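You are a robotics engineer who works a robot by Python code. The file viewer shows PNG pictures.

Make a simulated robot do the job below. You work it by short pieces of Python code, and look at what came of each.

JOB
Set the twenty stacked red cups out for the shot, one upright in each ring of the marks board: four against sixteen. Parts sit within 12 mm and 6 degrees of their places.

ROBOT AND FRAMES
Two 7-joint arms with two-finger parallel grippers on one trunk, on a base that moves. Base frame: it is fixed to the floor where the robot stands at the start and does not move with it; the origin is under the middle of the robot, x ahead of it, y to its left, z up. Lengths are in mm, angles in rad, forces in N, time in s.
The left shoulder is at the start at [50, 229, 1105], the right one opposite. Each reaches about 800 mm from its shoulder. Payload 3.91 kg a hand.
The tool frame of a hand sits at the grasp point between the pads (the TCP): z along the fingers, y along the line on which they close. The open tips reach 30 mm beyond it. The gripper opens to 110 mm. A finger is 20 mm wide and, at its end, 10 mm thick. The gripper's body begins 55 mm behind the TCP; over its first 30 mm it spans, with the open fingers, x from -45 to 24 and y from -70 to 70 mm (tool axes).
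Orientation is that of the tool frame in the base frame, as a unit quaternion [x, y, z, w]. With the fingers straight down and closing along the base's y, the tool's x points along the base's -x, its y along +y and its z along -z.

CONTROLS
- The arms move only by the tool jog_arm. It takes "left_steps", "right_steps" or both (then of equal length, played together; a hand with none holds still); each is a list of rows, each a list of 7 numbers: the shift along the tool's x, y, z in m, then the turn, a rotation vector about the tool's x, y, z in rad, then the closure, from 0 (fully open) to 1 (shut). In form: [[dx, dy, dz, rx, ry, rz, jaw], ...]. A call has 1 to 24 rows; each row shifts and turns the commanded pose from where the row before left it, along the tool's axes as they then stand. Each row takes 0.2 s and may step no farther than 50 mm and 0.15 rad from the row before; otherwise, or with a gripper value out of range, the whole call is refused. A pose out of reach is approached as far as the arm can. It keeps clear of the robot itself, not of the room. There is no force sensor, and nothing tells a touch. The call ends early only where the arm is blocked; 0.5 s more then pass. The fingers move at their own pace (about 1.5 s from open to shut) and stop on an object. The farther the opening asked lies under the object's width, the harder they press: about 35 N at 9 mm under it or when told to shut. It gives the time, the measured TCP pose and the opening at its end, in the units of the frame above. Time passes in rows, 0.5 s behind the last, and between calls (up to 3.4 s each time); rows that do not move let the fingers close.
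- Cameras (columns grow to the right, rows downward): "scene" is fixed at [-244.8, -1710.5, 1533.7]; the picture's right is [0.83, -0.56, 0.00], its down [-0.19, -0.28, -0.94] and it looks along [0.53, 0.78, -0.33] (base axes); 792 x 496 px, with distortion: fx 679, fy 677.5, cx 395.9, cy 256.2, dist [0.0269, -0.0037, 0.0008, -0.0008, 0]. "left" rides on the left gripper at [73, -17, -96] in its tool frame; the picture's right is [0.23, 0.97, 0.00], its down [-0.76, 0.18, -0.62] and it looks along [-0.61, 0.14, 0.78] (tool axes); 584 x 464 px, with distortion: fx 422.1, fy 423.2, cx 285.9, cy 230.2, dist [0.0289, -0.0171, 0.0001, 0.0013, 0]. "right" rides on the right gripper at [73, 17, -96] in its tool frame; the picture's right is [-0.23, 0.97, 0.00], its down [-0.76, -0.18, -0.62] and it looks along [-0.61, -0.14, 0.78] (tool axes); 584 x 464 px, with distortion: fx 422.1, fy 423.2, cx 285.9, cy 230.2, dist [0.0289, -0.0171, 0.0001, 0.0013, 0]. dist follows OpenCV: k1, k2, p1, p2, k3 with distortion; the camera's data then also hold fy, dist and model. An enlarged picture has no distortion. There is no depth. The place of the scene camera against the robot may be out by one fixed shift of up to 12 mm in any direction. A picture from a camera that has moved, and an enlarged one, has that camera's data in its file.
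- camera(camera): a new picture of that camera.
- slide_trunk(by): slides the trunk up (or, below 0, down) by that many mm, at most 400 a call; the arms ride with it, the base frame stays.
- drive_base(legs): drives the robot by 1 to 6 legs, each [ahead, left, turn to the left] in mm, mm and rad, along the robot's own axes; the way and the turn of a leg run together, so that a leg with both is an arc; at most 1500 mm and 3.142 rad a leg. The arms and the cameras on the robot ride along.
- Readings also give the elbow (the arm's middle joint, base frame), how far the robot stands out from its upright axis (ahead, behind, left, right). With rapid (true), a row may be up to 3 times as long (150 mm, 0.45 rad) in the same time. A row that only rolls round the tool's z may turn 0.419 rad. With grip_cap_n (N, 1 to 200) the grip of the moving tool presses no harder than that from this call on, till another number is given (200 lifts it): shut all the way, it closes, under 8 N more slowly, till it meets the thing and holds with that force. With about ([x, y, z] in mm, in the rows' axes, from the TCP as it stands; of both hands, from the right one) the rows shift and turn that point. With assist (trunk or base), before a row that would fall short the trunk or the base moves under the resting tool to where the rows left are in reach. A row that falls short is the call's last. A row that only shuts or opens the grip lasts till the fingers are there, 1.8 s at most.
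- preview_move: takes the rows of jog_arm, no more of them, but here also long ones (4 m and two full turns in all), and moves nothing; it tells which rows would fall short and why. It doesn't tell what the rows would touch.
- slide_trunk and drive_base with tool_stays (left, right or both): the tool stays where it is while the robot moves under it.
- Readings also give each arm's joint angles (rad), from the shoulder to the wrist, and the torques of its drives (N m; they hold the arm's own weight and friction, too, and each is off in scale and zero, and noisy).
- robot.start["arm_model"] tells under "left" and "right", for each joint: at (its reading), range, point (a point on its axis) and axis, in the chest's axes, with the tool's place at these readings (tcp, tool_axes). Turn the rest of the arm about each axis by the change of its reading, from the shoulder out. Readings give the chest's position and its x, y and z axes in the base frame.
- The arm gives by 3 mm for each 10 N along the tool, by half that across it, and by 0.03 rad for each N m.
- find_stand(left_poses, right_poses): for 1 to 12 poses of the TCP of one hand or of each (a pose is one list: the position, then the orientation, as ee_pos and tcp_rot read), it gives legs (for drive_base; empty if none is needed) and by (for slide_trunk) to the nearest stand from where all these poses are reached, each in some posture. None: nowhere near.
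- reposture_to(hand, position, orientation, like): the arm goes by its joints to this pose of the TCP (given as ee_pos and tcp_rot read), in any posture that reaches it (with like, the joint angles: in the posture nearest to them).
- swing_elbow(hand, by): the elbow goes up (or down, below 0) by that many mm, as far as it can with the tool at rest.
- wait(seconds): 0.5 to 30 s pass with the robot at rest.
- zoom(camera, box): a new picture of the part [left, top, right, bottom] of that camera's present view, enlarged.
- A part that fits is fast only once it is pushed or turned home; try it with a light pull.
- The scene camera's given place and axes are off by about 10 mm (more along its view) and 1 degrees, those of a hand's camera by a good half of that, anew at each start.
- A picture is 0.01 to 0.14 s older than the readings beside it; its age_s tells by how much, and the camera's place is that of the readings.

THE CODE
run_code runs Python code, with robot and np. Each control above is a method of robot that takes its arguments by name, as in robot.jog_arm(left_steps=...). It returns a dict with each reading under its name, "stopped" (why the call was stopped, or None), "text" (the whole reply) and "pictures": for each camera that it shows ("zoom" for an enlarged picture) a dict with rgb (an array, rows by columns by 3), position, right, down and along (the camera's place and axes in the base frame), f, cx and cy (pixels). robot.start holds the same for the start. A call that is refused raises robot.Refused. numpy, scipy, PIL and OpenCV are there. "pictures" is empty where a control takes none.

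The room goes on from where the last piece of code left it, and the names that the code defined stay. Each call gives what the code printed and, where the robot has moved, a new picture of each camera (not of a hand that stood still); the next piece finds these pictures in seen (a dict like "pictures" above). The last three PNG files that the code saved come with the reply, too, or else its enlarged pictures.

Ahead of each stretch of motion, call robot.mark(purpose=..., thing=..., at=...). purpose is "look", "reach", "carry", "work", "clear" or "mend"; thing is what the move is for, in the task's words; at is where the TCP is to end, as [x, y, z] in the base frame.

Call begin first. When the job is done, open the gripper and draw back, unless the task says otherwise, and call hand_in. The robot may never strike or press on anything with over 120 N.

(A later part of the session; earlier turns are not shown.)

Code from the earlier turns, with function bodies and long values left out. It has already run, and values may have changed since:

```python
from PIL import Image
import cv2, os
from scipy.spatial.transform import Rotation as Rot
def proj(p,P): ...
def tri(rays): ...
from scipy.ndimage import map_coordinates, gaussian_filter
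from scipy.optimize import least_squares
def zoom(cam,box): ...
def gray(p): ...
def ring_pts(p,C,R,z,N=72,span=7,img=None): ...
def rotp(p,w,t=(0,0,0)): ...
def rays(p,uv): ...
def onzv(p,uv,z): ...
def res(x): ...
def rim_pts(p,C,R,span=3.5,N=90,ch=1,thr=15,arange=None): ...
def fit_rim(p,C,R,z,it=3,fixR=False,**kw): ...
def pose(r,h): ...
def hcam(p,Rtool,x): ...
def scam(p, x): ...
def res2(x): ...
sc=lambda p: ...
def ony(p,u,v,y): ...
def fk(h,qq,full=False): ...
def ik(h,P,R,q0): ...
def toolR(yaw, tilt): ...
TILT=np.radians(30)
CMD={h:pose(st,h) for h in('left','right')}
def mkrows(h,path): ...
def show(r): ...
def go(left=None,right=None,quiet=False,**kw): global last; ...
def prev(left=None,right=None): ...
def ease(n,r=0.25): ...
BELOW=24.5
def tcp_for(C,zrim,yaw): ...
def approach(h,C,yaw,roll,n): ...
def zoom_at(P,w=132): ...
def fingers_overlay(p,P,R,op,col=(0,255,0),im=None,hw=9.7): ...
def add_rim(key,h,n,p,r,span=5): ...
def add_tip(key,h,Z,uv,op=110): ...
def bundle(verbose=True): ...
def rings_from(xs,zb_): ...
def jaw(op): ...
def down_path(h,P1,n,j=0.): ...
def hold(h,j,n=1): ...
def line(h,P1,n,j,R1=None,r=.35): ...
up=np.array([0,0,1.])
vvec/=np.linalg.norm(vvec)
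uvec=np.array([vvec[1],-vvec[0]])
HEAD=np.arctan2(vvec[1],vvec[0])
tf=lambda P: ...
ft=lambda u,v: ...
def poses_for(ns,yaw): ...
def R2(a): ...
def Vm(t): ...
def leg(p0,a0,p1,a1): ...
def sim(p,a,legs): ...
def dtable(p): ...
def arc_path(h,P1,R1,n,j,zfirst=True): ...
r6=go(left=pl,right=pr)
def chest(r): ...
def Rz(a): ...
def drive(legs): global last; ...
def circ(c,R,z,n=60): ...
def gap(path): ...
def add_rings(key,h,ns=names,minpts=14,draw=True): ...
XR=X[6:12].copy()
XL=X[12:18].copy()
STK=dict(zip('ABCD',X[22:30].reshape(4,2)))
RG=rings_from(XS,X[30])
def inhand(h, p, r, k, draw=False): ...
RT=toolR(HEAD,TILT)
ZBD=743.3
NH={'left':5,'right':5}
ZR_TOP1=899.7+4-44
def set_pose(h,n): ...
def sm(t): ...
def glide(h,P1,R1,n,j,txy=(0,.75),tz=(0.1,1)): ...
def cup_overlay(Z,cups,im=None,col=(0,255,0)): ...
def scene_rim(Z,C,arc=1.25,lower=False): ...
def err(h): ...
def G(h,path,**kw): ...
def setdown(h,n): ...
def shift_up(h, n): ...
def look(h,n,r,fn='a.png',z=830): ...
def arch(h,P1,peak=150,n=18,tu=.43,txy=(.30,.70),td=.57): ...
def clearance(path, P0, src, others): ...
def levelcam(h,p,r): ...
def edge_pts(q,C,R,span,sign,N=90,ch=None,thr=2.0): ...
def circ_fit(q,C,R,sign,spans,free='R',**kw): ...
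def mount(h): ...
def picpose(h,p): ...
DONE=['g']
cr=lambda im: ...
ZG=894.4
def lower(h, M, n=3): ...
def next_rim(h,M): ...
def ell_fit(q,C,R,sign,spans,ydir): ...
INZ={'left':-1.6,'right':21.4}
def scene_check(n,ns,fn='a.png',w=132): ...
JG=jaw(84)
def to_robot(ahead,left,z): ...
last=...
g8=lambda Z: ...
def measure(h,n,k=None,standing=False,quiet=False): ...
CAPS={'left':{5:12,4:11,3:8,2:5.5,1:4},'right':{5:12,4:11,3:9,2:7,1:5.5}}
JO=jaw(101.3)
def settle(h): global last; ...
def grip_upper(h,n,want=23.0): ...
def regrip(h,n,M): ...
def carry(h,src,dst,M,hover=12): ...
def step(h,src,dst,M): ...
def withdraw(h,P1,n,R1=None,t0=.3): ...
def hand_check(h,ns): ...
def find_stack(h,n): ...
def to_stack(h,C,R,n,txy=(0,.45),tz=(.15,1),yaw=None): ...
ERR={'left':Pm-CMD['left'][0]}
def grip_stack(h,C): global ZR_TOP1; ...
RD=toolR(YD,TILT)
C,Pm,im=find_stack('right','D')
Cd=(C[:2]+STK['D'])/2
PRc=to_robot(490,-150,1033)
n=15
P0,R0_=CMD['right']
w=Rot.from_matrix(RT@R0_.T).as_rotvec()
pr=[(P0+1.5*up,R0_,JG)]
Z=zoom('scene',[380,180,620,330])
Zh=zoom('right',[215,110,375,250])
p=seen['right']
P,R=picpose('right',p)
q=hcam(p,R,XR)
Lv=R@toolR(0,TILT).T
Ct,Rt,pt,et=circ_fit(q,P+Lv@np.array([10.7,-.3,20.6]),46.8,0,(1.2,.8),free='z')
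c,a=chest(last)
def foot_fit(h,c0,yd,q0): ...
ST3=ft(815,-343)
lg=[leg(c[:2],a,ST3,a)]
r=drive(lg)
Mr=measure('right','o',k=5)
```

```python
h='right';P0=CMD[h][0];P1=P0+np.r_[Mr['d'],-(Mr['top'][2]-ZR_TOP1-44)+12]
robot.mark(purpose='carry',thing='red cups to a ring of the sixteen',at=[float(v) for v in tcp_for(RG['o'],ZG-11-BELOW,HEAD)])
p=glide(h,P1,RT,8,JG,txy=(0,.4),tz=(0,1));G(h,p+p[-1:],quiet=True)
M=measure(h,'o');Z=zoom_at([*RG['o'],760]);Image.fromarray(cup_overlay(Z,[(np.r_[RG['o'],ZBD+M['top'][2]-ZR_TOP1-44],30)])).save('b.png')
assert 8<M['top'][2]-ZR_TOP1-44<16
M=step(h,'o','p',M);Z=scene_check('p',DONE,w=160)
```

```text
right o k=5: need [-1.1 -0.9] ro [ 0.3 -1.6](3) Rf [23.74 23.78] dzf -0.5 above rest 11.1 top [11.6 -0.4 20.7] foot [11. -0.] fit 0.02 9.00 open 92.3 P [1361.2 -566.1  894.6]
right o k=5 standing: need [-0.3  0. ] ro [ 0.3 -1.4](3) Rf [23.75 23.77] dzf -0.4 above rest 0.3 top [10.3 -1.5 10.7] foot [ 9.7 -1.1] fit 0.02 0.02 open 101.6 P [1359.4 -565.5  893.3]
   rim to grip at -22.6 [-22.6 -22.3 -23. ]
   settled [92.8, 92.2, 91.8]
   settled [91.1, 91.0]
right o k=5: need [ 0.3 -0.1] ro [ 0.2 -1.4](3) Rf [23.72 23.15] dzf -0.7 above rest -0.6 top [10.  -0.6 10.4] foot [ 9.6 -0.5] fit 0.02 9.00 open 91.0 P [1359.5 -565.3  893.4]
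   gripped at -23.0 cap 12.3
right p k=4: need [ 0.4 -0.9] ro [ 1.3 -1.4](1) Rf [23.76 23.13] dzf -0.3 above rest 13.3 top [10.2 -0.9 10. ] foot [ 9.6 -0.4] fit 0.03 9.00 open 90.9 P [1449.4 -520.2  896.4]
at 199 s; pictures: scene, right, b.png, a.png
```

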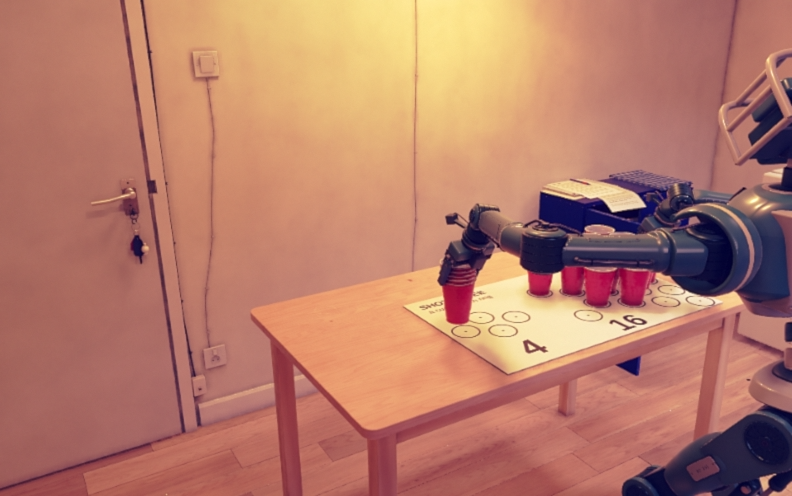

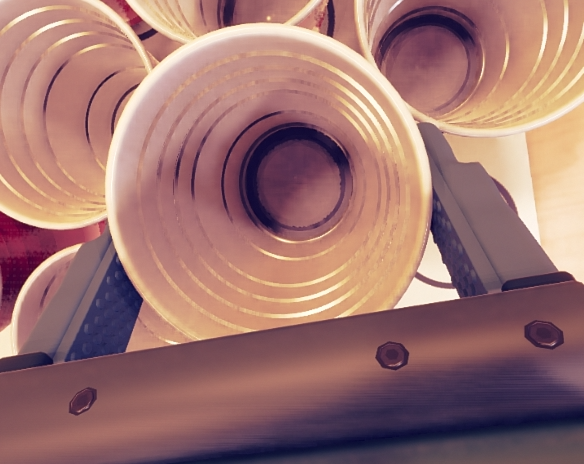

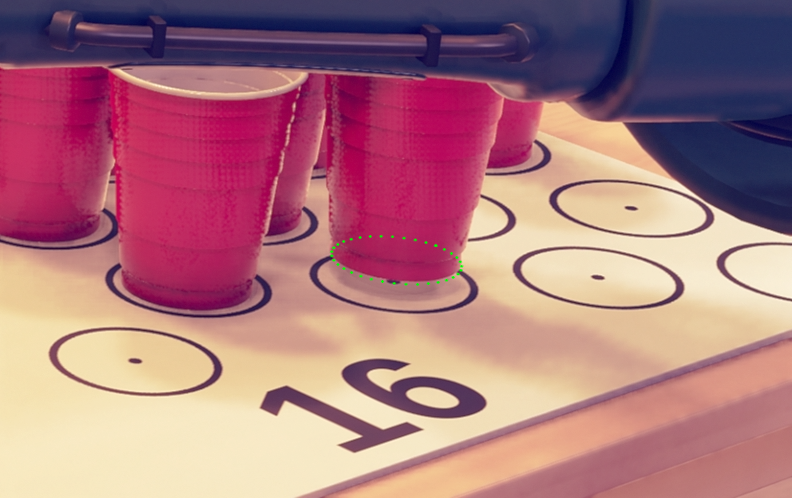

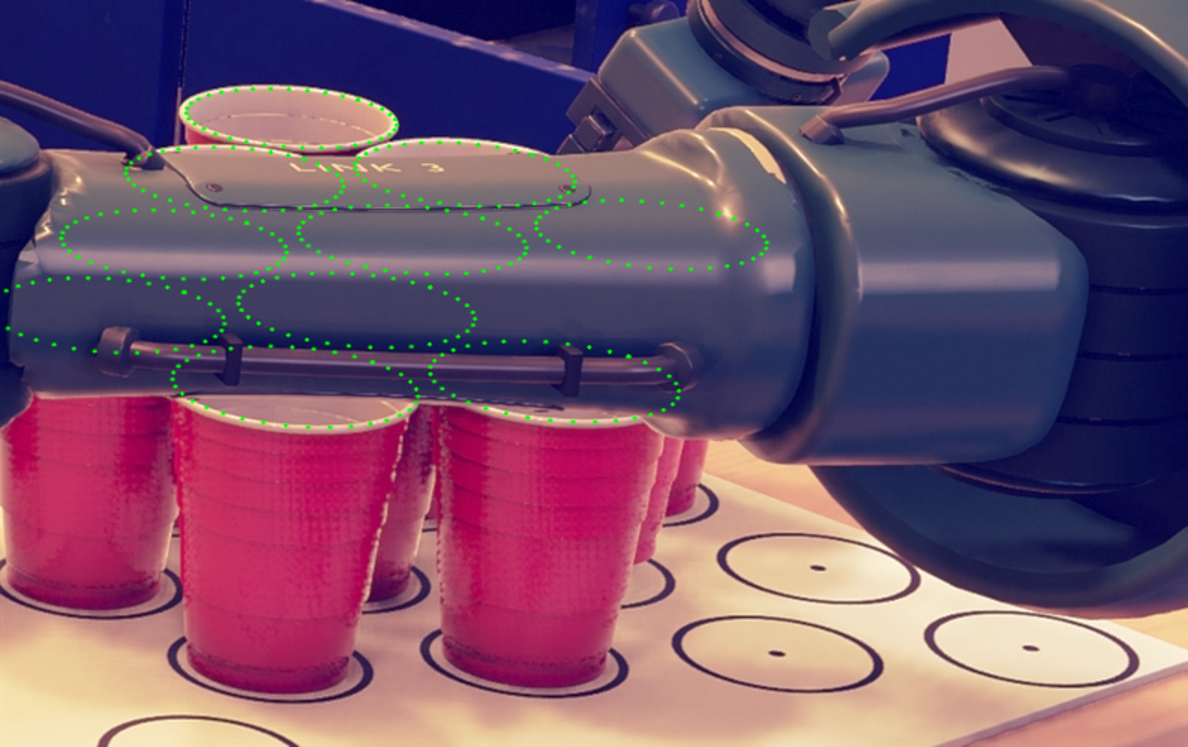

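```python
CAPS['right'][4]=12;CAPS['right'][3]=9.5
M=step(h,'p','s',M);assert M['dzf']>-2
Z=scene_check('s',DONE,'b.png',w=160)
M=step(h,'s','t',M);Z=scene_check('s',DONE,w=160)
```

```text
right p k=4 standing: need [-1.5  0.3] ro [ 0.2 -0.9](1) Rf [23.75 23.78] dzf -0.4 above rest 0.4 top [10.5 -2.1 -0.2] foot [ 9.8 -1.8] fit 0.03 0.05 open 101.7 P [1449.1 -521.2  893.2]
   rim to grip at -22.5 [-22.5 -22.2 -23. ]
   settled [92.8, 91.9, 91.7]
   settled [90.6, 90.5]
right p k=4: need [-2.   0.7] ro [ 0.5 -1.2](0) Rf [23.79 22.7 ] dzf -0.0 above rest 1.4 top [10.  -0.5 -0.5] foot [ 9.5 -0.2] fit 0.04 9.00 open 90.5 P [1451.3 -521.5  894.7]
   gripped at -22.3 cap 10.8
right s k=3: need [-1.4  0.8] ro [-0.4 -1.6](1) Rf [23.78 22.57] dzf -0.1 above rest 11.9 top [10.1 -0.4 -0.3] foot [ 9.6 -0.2] fit 0.04 9.00 open 90.0 P [1533.5 -577.4  894. ]
right s k=3 standing: need [ 2.1 -0.2] ro [ 0.3 -0.9](1) Rf [23.8  23.81] dzf 0.1 above rest 1.0 top [ 10.9  -0.2 -10.7] foot [10.1  0.5] fit 0.03 0.06 open 101.0 P [1530.8 -576.4  893.4]
   rim to grip at -22.6 [-22.7 -21.7 -22.6]
   settled [91.5, 91.0, 90.9]
right s k=3: need [ 2.  -0.2] ro [ 0.4 -0.9](1) Rf [23.81 22.92] dzf 0.2 above rest 0.5 top [ 10.5  -0.6 -11.6] foot [10.   0.1] fit 0.03 9.00 open 90.9 P [1530.6 -576.2  893.6]
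   gripped at -22.1 cap 7
right t k=2: need [-0.  -0.5] ro [ 0.1 -2. ](1) Rf [23.73 22.9 ] dzf -0.6 above rest 12.1 top [ 10.7  -0.5 -11.1] foot [10.1  0. ] fit 0.04 9.00 open 90.9 P [1526.4 -676.6  894.6]
at 219 s; pictures: scene, right, b.png, a.png
```

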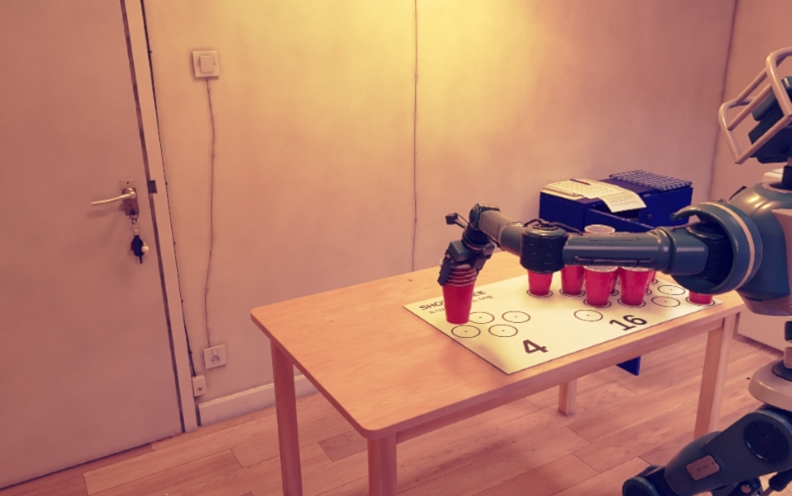

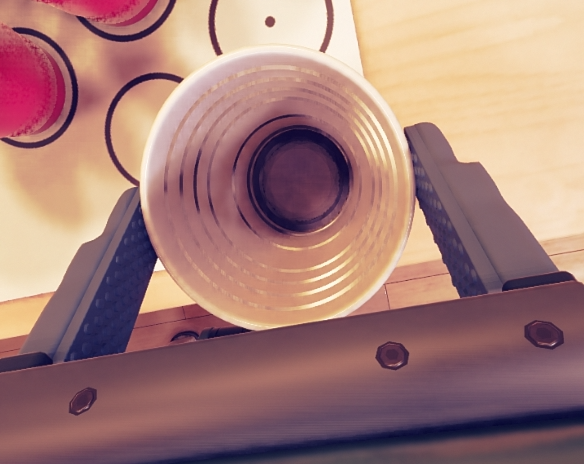

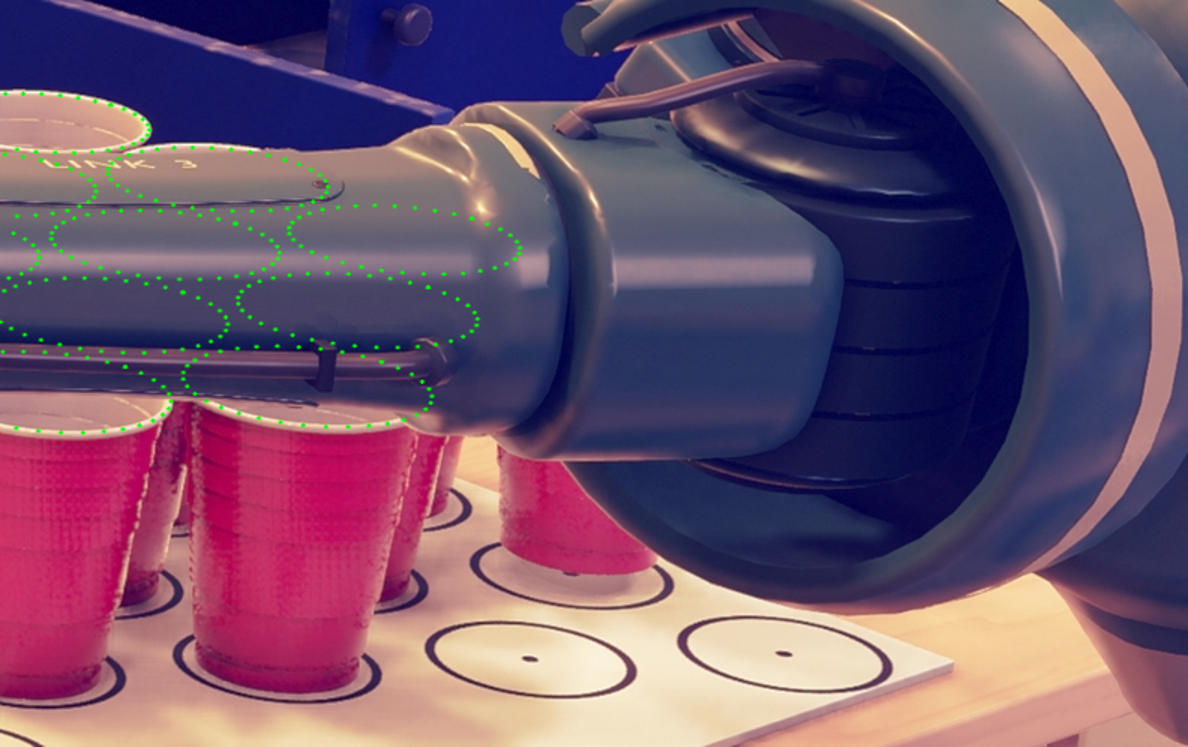

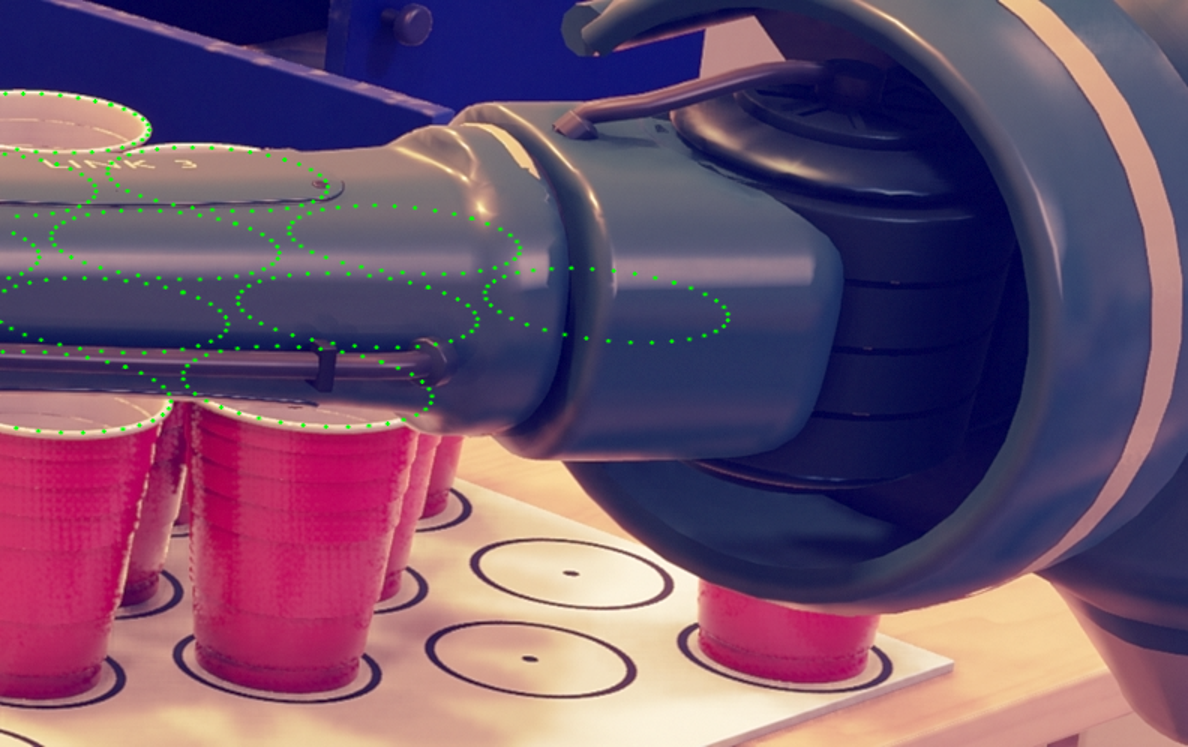

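```python
DONE.remove('s');NH[h]=3
def grip_upper(h,n,want=23.9):
    k=NH[h]+1;M=measure(h,n,k=k,standing=True)
    z_read=ZR_TOP1+11*(k-1)-M['P'][2];z_rim=M['inh'][2]-.5;z_foot=z_read+M['dzf']
    z=np.median([z_read,z_rim,z_foot]);low=z-11*(k-2)
    print('   rim to grip at',round(low,1),np.round(np.array([z_read,z_rim,z_foot])-11*(k-2),1))
    assert -27.5<low<-20 and abs(M['inf'][1])<3.4 and 5<M['inf'][0]<13 and M['ef']<.2
    dz=low+want if not -24.7<low<-23.3 else 0.
    dy=M['inf'][1]+.3;dy=dy if abs(dy)>0.9 else 0.
    INZ[h]=z-dz;Pn=CMD[h][0]+np.r_[-dy*uvec,dz];M['d']=M['d']+dy*uvec;cap=CAPS[h][NH[h]]
    G(h,[(Pn,RT,JG)]*(3 if (dz or dy) else 1),grip_cap_n=cap,quiet=True)
    for i in range(3):
        if settle(h)<(90.6 if NH[h]==1 else 91.8): break
        cap+=1.3;G(h,hold(h,JG),grip_cap_n=cap,quiet=True)
    M2=measure(h,n,k=k)
    if M2['ef']<.15: M['d']=M2['d'];INZ[h]+=M2['dzf']+0.3
    low=INZ[h]-11*(k-2);print('   gripped at',round(low,1),'cap',cap)
    assert M2['Rf'][1]<M2['Rf'][0]-.4 and -25.6<low<-22.6
    return M
def regrip(h,n,M):
    assert np.linalg.norm(M['d'])<5.5 and M['ef']<.2 and M['dzf']>-5
    ez=M['P'][2]-CMD[h][0][2]
    lower(h,M)
    robot.mark(purpose='reach',thing='the red cups above the one just set',at=[float(v) for v in tcp_for(RG[n],ZG-BELOW,HEAD)])
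    k=NH[h];G(h,hold(h,JO),quiet=True);NH[h]-=1;DONE.append(n)
    P0,R=CMD[h];P1=P0+np.r_[vvec*(M['inf'][0]-9.2)+uvec*(0 if h=='right' else .5),0];P1[2]=ZR_TOP1+11+24.4-(ez+err(h)[2])/2
    G(h,line(h,P1,2,JO)+[(P1,RT,JO)],quiet=True)
    return grip_upper(h,n)
robot.mark(purpose='mend',thing='the two red cups above the one that came along',at=[float(v) for v in M['P']])
G(h,hold(h,JO),quiet=True);NH[h]=2;DONE.append('t')
M=grip_upper(h,'t');carry(h,'t','s',M);M=measure(h,'s');Z=scene_check('s',DONE,w=160)
```

```text
right t k=3 standing: need [ 0.2 -0.5] ro [ 0. -2.](2) Rf [23.78 23.5 ] dzf -0.1 above rest -0.4 top [ 10.4  -0.2 -13. ] foot [9.9 0.4] fit 0.03 0.13 open 100.7 P [1526.4 -676.5  894.3]
   rim to grip at -23.6 [-23.6 -24.5 -23.6]
   settled [91.6, 90.9, 90.8]
right t k=3: need [ 0.6 -0.5] ro [ 0.1 -2. ](2) Rf [23.78 22.92] dzf -0.1 above rest -0.0 top [ 10.8  -0.4 -12.6] foot [10.2  0.1] fit 0.04 9.00 open 90.8 P [1525.9 -676.7  894.4]
   gripped at -23.4 cap 7
right s k=2: need [-0.3 -0.4] ro [ 0.4 -1.5](1) Rf [23.82 22.83] dzf 0.3 above rest 13.5 top [ 10.9  -0.8 -12.4] foot [10.4  0. ] fit 0.03 9.00 open 90.8 P [1532.6 -576.9  896.2]
at 226 s; pictures: scene, right, a.png
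```

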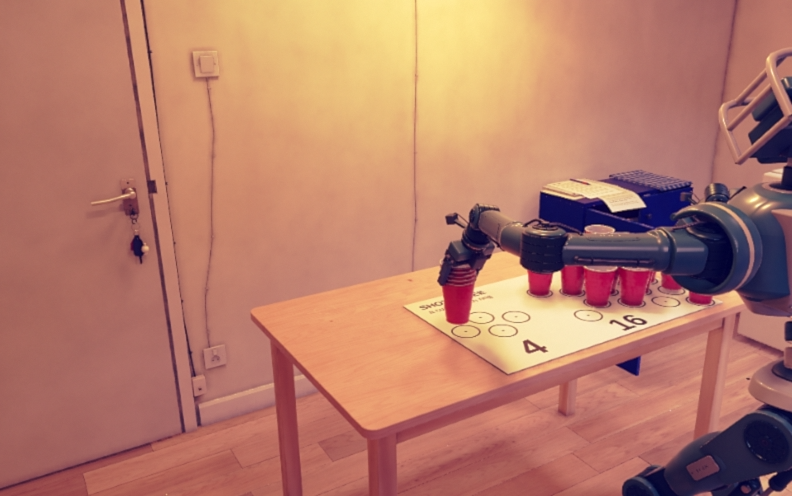

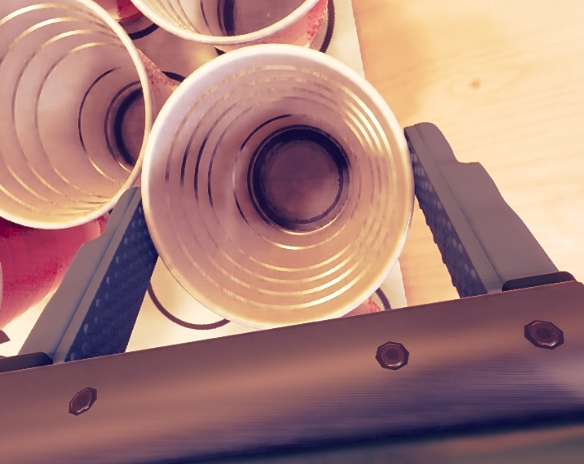

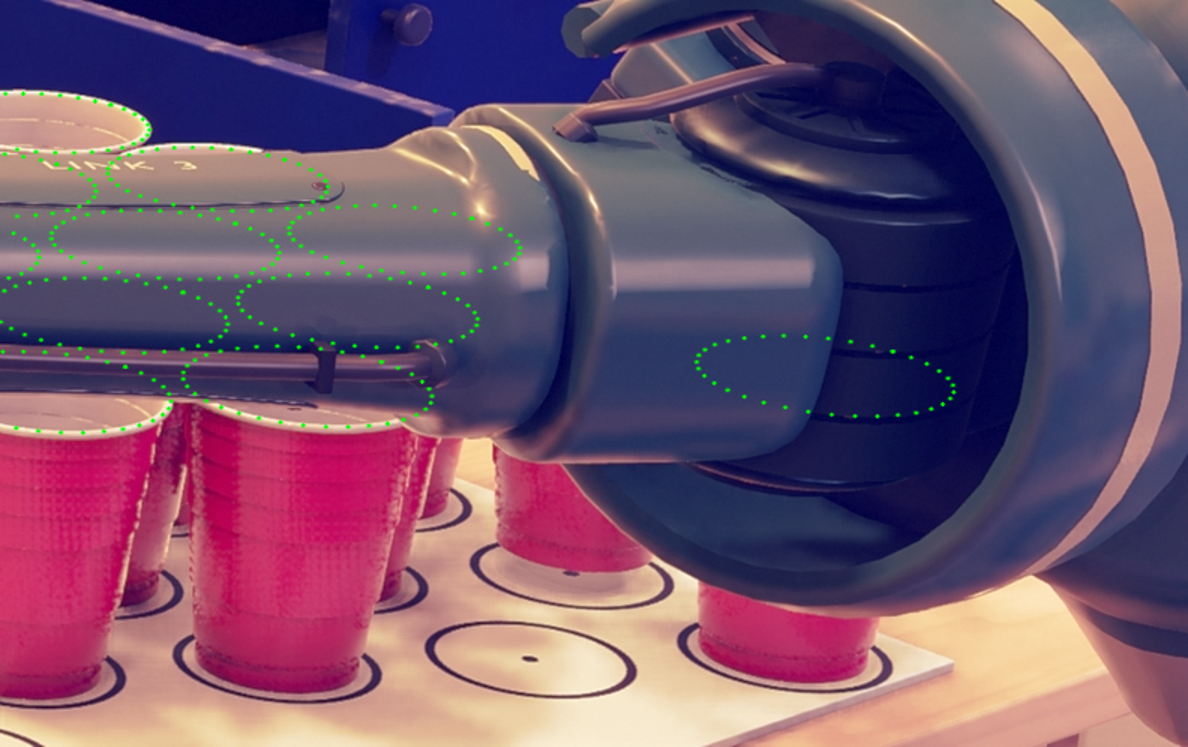

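```python
M=step(h,'s','r',M);Z=scene_check('s',DONE,w=160)
```

```text
right s k=2 standing: need [0.  0.7] ro [ 0.4 -1.3](1) Rf [23.89 23.81] dzf 1.1 above rest 1.2 top [  9.5  -0.  -23.4] foot [8.5 0.6] fit 0.03 0.07 open 100.9 P [1533.2 -576.5  895.2]
   rim to grip at -23.9 [-24.5 -23.9 -23.5]
   settled [89.1, 89.1]
right s k=2: need [0.  0.7] ro [-0.  -1.3](1) Rf [23.82 22.43] dzf 0.4 above rest 1.3 top [  9.4  -0.4 -23.9] foot [ 9.1 -0.1] fit 0.02 9.00 open 89.1 P [1532.5 -576.3  895.5]
   gripped at -23.2 cap 5.5
right r k=1: need [ 0.2 -2.7] ro [ 0.2 -1.5](0) Rf [23.68 22.49] dzf -1.2 above rest 11.3 top [  9.3  -0.3 -23.2] foot [ 9.1 -0.2] fit 0.03 9.00 open 89.1 P [1443.  -617.4  895.4]
at 236 s; pictures: scene, right, a.png
```

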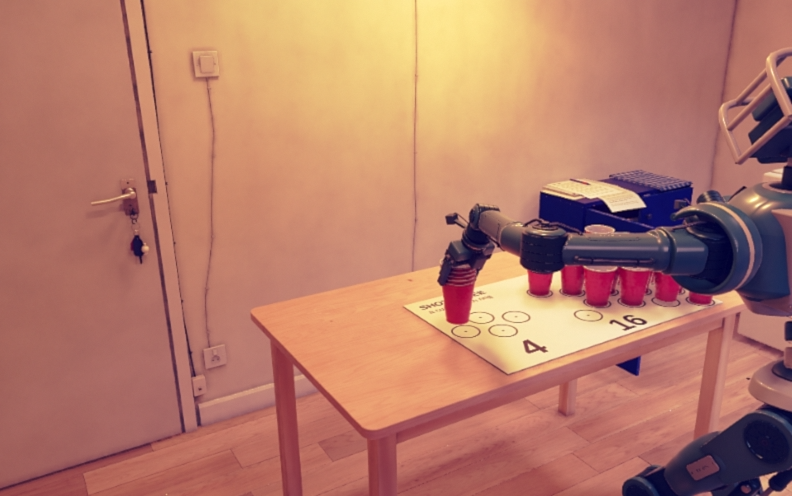

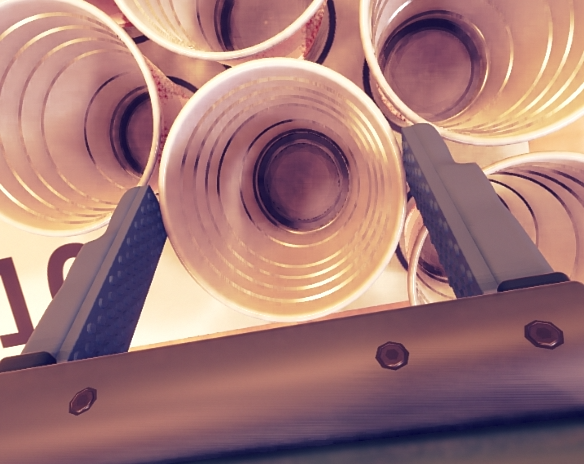

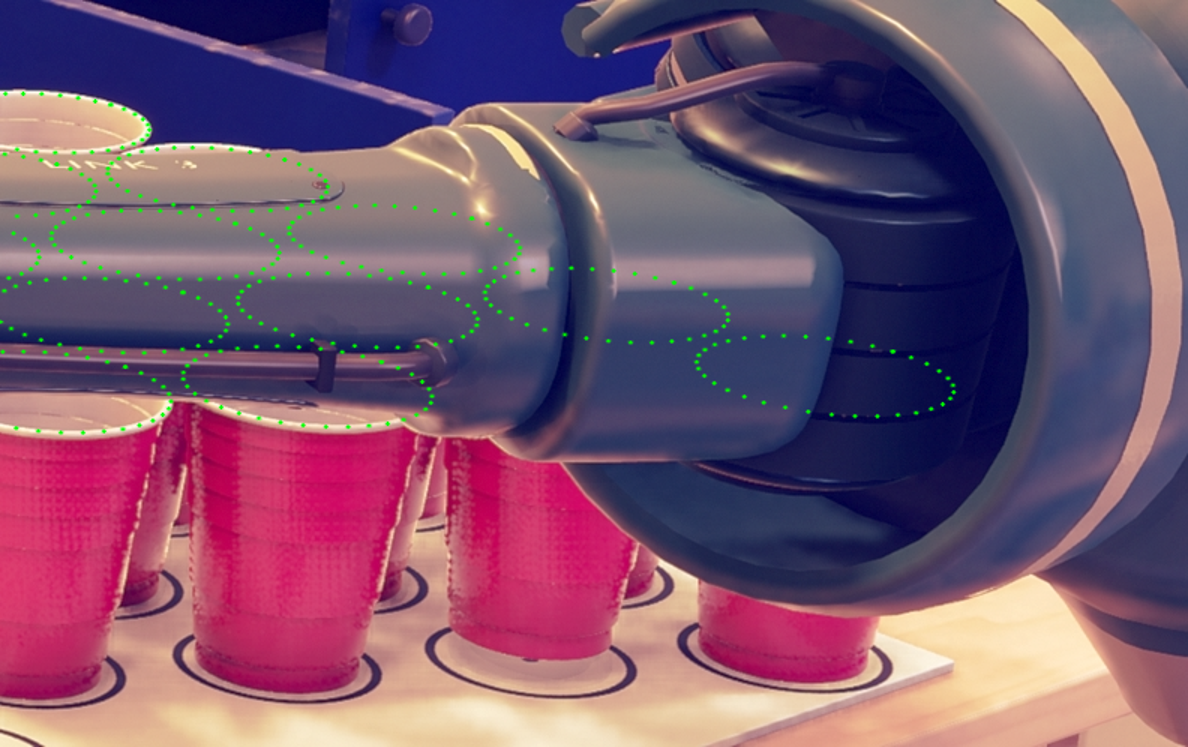

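```python
M['top'][2]+=.6
lower(h,M)
P1=CMD[h][0]+np.r_[10*uvec,150]
robot.mark(purpose='clear',thing='red cup in its ring',at=[float(v) for v in P1])
G(h,hold(h,JO),quiet=True);NH[h]=0;DONE.append('r')
Ml=measure('left','a',k=5)
pr=withdraw(h,P1,8,t0=.4);pr=[(np.r_[p[0][:2],CMD[h][0][2]+150*sm((i+1)/8)],p[1],JO if i<2 else 0.) for i,p in enumerate(pr)]
Pl=CMD['left'][0]+np.r_[Ml['d'],-(Ml['top'][2]-ZR_TOP1-44)+12];pl=glide('left',Pl,RT,8,JG)
robot.mark(purpose='carry',thing='red cups to a ring of the four',at=[float(v) for v in tcp_for(RG['a'],ZG-11-BELOW,HEAD)])
r=go(left=pl+pl[-1:],right=pr+pr[-1:])
Image.fromarray(hand_check('right',DONE)).resize((1168,928),Image.BICUBIC).save('b.png')
h='left';M=measure(h,'a');Z=scene_check('a',DONE)
```

```text
left a k=5: need [41.5 16.9] ro [-0.5 -1.9](1) Rf [23.77 23.77] dzf -0.1 above rest 51.7 top [ 9.9 -0.7 20.9] foot [10.3 -0.5] fit 0.01 9.00 open 92.5 P [ 801.7 -450.2  934.6]
left [ 843.6 -431.9  894.2] err [ 0.9 -0.2 -1.1] [-0.001 -0.002 -0.003] open 92.5 q [1.595, 1.011, -1.758, 1.457, -1.796, 0.939, 0.532] elb [716.6, -800.1, 1106.1]
right [1455.8 -623.4 1031.8] err [ 1.7 -0.6 -4. ] [ 0.    -0.003 -0.002] open 109.8 q [1.367, 1.068, -0.995, 2.21, -1.89, 1.707, 1.037] elb [1688.4, -862.8, 1081.0]
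t 239.1 stopped None base [1188.5, -1051.7, 1.522] chest [1184.3, -1051.4, 1107.1] [0.0482, 0.9988, 0.0]
left a k=5: need [-1.   0.3] ro [-1.2 -1.4](1) Rf [23.77 23.76] dzf -0.2 above rest 11.1 top [ 9.9 -0.5 20.9] foot [10.3 -0.5] fit 0.01 9.00 open 92.5 P [ 843.7 -433.2  894. ]
at 239 s; pictures: scene, right, left, b.png, a.png
```

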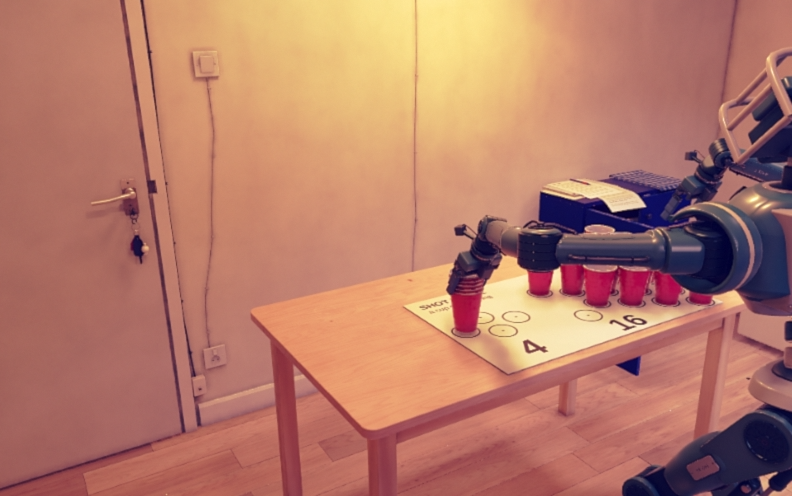

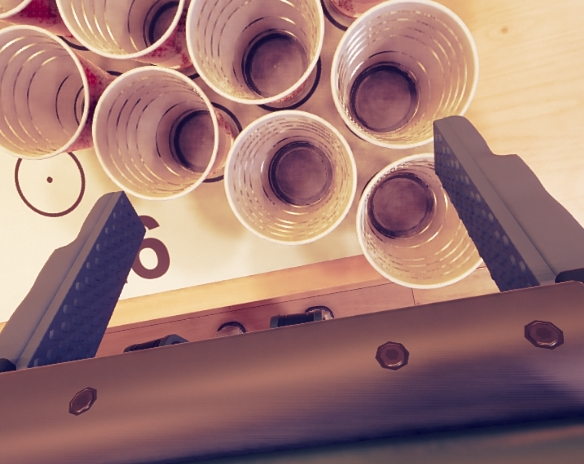

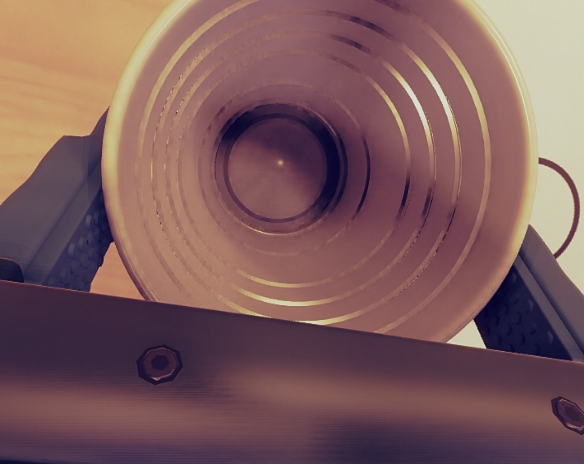

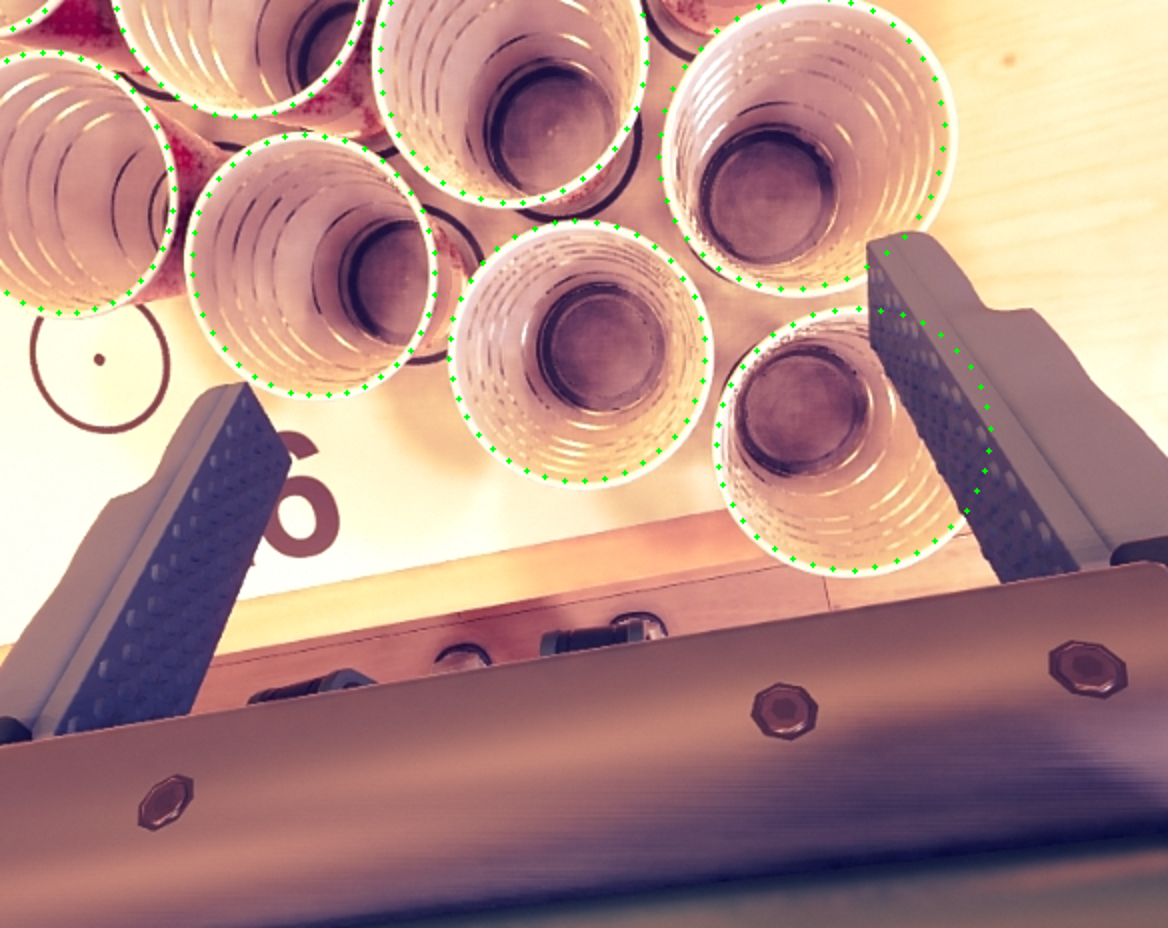

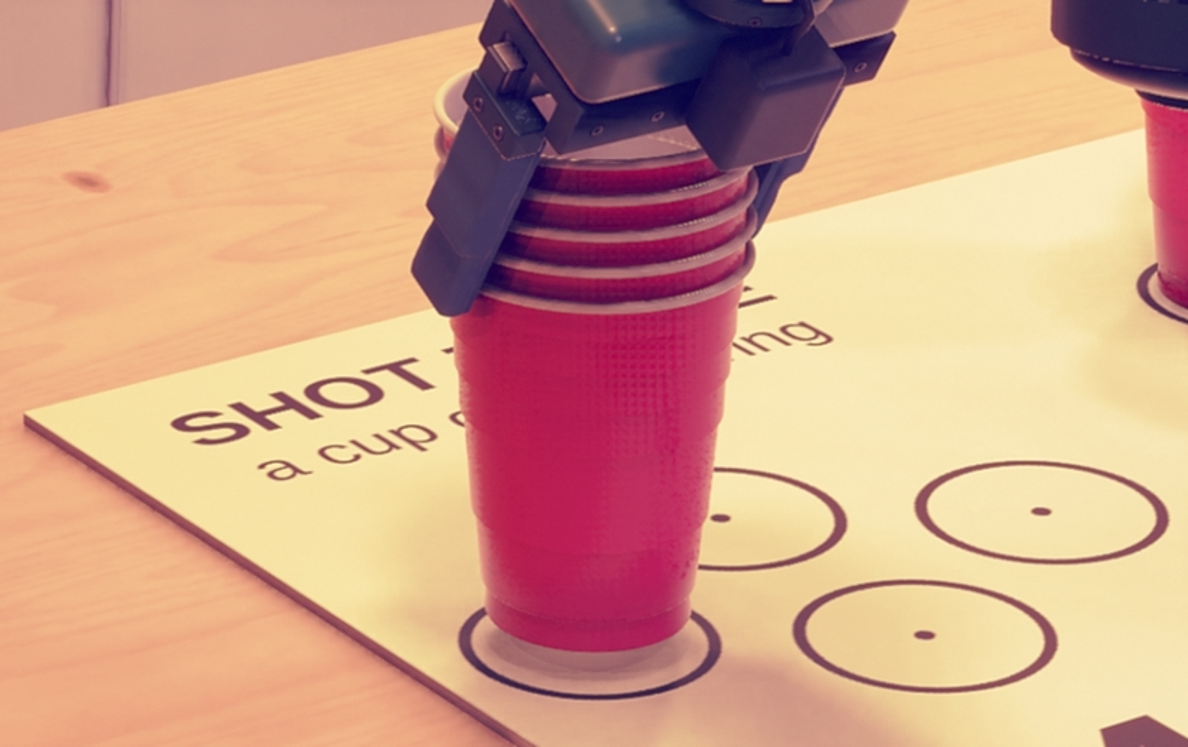

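```python
CAPS['left'][4]=11.5
M=step('left','a','c',M);Z=scene_check('c',DONE)
```

```text
left a k=5 standing: need [ 0.4 -0.6] ro [-1.6 -1.4](1) Rf [23.72 23.72] dzf -0.6 above rest -0.4 top [8.  0.2 8.3] foot [8.8 0.7] fit 0.00 0.06 open 102.0 P [ 843.1 -431.   895.1]
   rim to grip at -25.0 [-24.4 -25.2 -25. ]
   settled [92.6, 91.8, 91.4]
left a k=5: need [ 1.7 -0.7] ro [ 0.2 -1.1](1) Rf [23.75 23.14] dzf -0.4 above rest 0.6 top [ 8.6 -0.9  9.1] foot [ 9.  -0.8] fit 0.01 9.00 open 91.4 P [ 842.  -430.5  895.6]
   gripped at -24.0 cap 11.5
left c k=4: need [ 0.4 -0.8] ro [-0.3 -1.4](0) Rf [23.76 22.87] dzf -0.3 above rest 12.7 top [ 8.6 -1.   9. ] foot [ 9.  -0.8] fit 0.01 9.00 open 90.4 P [ 932.4 -386.3  896.6]
at 248 s; pictures: scene, left, a.png
```

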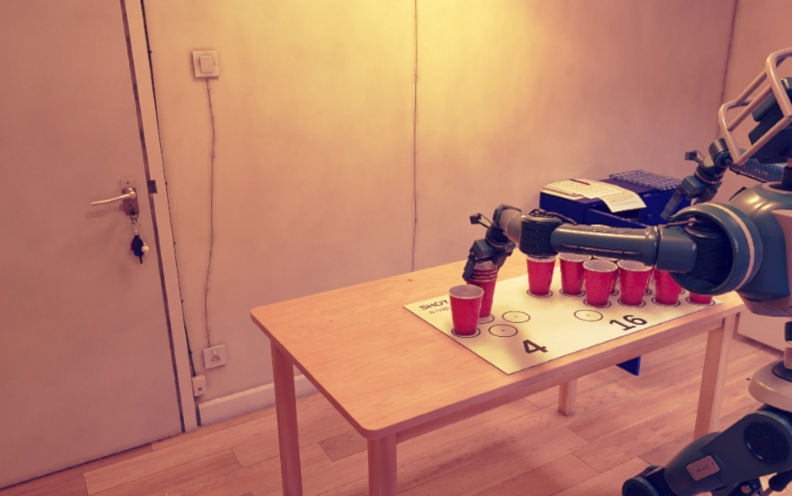

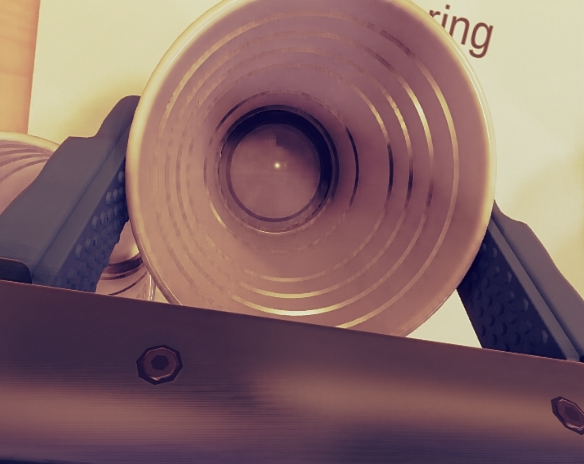

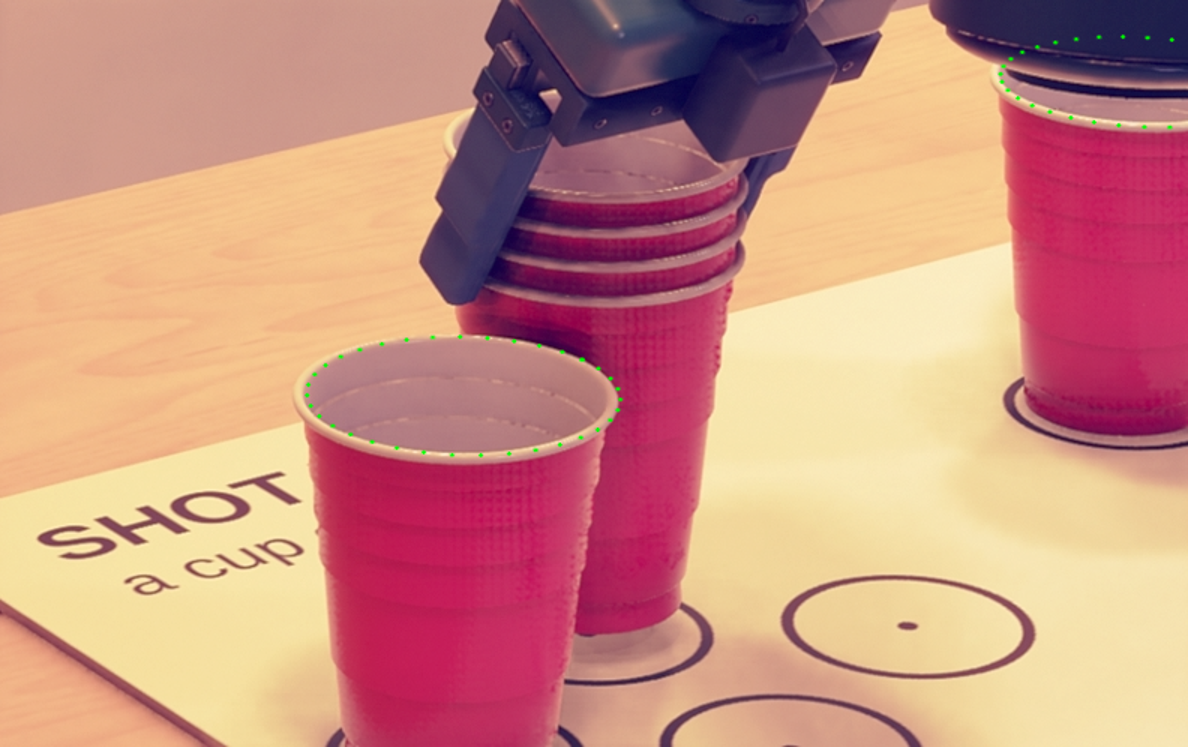

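```python
M['d']=M['d']+[.5,0]
M=step('left','c','b',M);Z=scene_check('b',DONE)
```

```text
left c k=4 standing: need [-2.3  1.7] ro [-0.3 -1.4](0) Rf [23.88 23.89] dzf 0.9 above rest 1.4 top [ 7.6 -1.  -1. ] foot [ 8.1 -0.7] fit 0.01 0.04 open 101.5 P [ 935.2 -388.2  895.1]
   rim to grip at -23.5 [-24.4 -23.5 -23.5]
   settled [93.7, 93.0, 92.0, 91.7]
left c k=4: need [-2.1  1.6] ro [-0.3 -1.4](0) Rf [23.75 23.15] dzf -0.4 above rest 0.8 top [ 8.1 -0.7 -1.5] foot [ 8.1 -0.4] fit 0.02 9.00 open 91.7 P [ 935.2 -388.2  895.4]
   gripped at -23.6 cap 8
left b k=3: need [-0.3  0.4] ro [-0.4 -1.1](1) Rf [23.75 22.93] dzf -0.4 above rest 11.4 top [ 8.3 -0.5 -1.6] foot [ 8.1 -0.4] fit 0.01 9.00 open 90.7 P [ 927.4 -486.6  895.1]
at 258 s; pictures: scene, left, a.png
```

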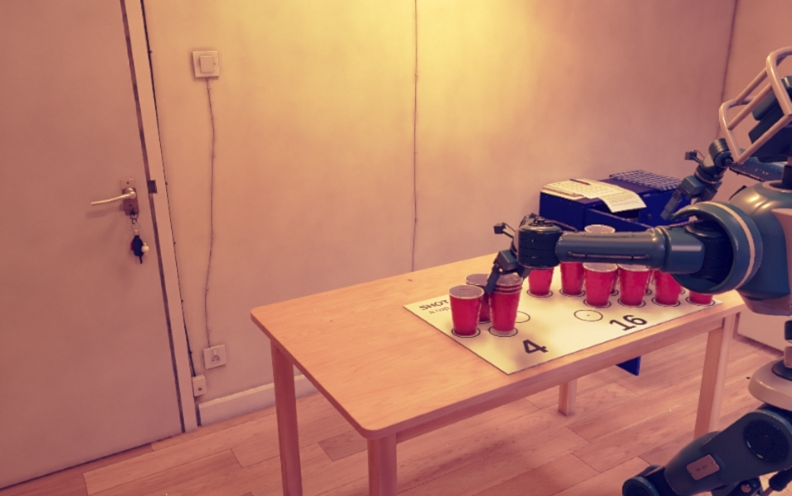

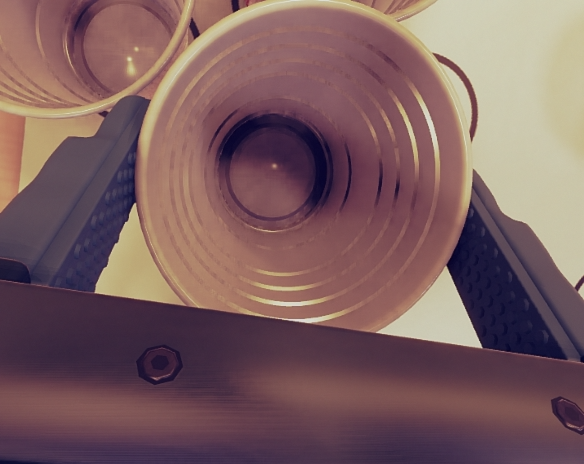

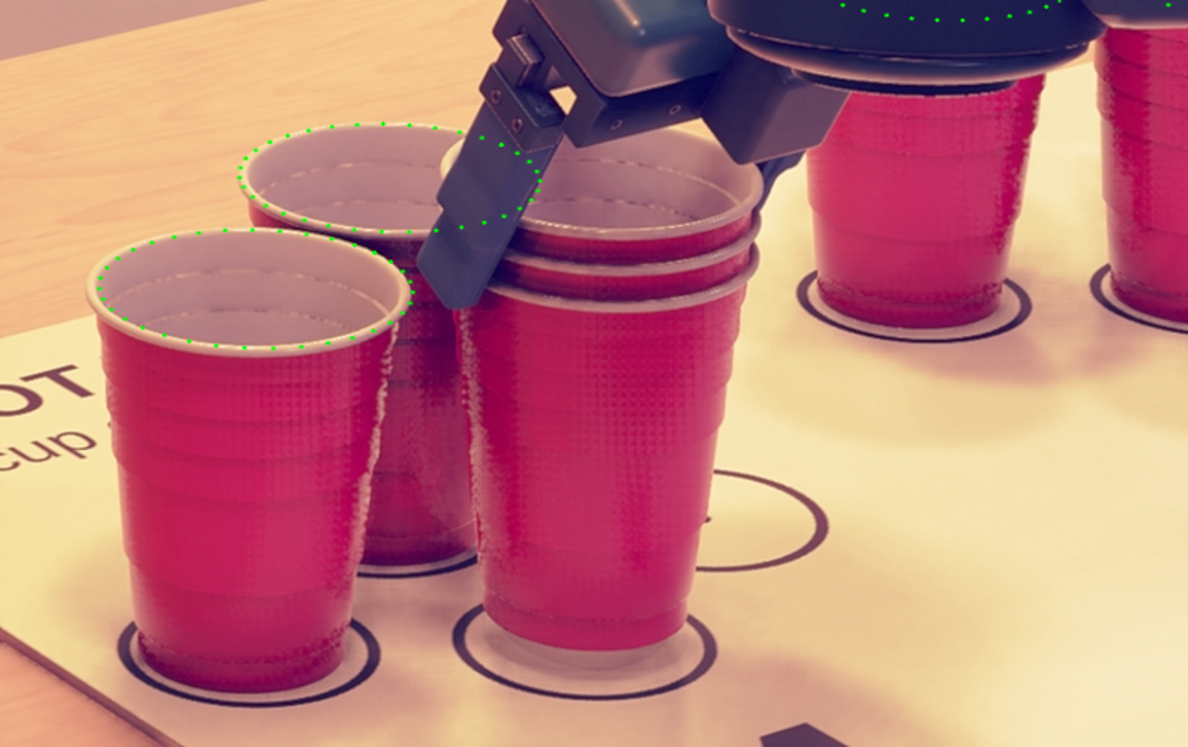

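```python
M['d']=M['d']+[.5,-.7]
M=step('left','b','d',M);Z=scene_check('b',DONE)
```

```text
left b k=3 standing: need [-0.2  0. ] ro [-1.3 -2.7](1) Rf [23.82 23.82] dzf 0.3 above rest 0.8 top [  9.7  -0.6 -12.1] foot [10.2 -0.3] fit 0.01 0.05 open 101.6 P [ 926.4 -489.6  894.6]
   rim to grip at -23.6 [-23.9 -23.6 -23.6]
   settled [91.5, 90.6, 90.8]
left b k=3: need [-0.5  0.1] ro [-1.2 -2.7](1) Rf [23.76 22.9 ] dzf -0.3 above rest 0.3 top [  9.9  -0.5 -12.6] foot [10.  -0.4] fit 0.01 9.00 open 90.8 P [ 926.6 -489.5  894.9]
   gripped at -23.6 cap 5.5
left d k=2: need [-0.2 -1.4] ro [-0.8 -1.8](0) Rf [23.77 22.89] dzf -0.2 above rest 12.7 top [ 10.2  -0.7 -12.6] foot [10.  -0.4] fit 0.01 9.00 open 90.7 P [1016.2 -443.   896.2]
at 267 s; pictures: scene, left, a.png
```

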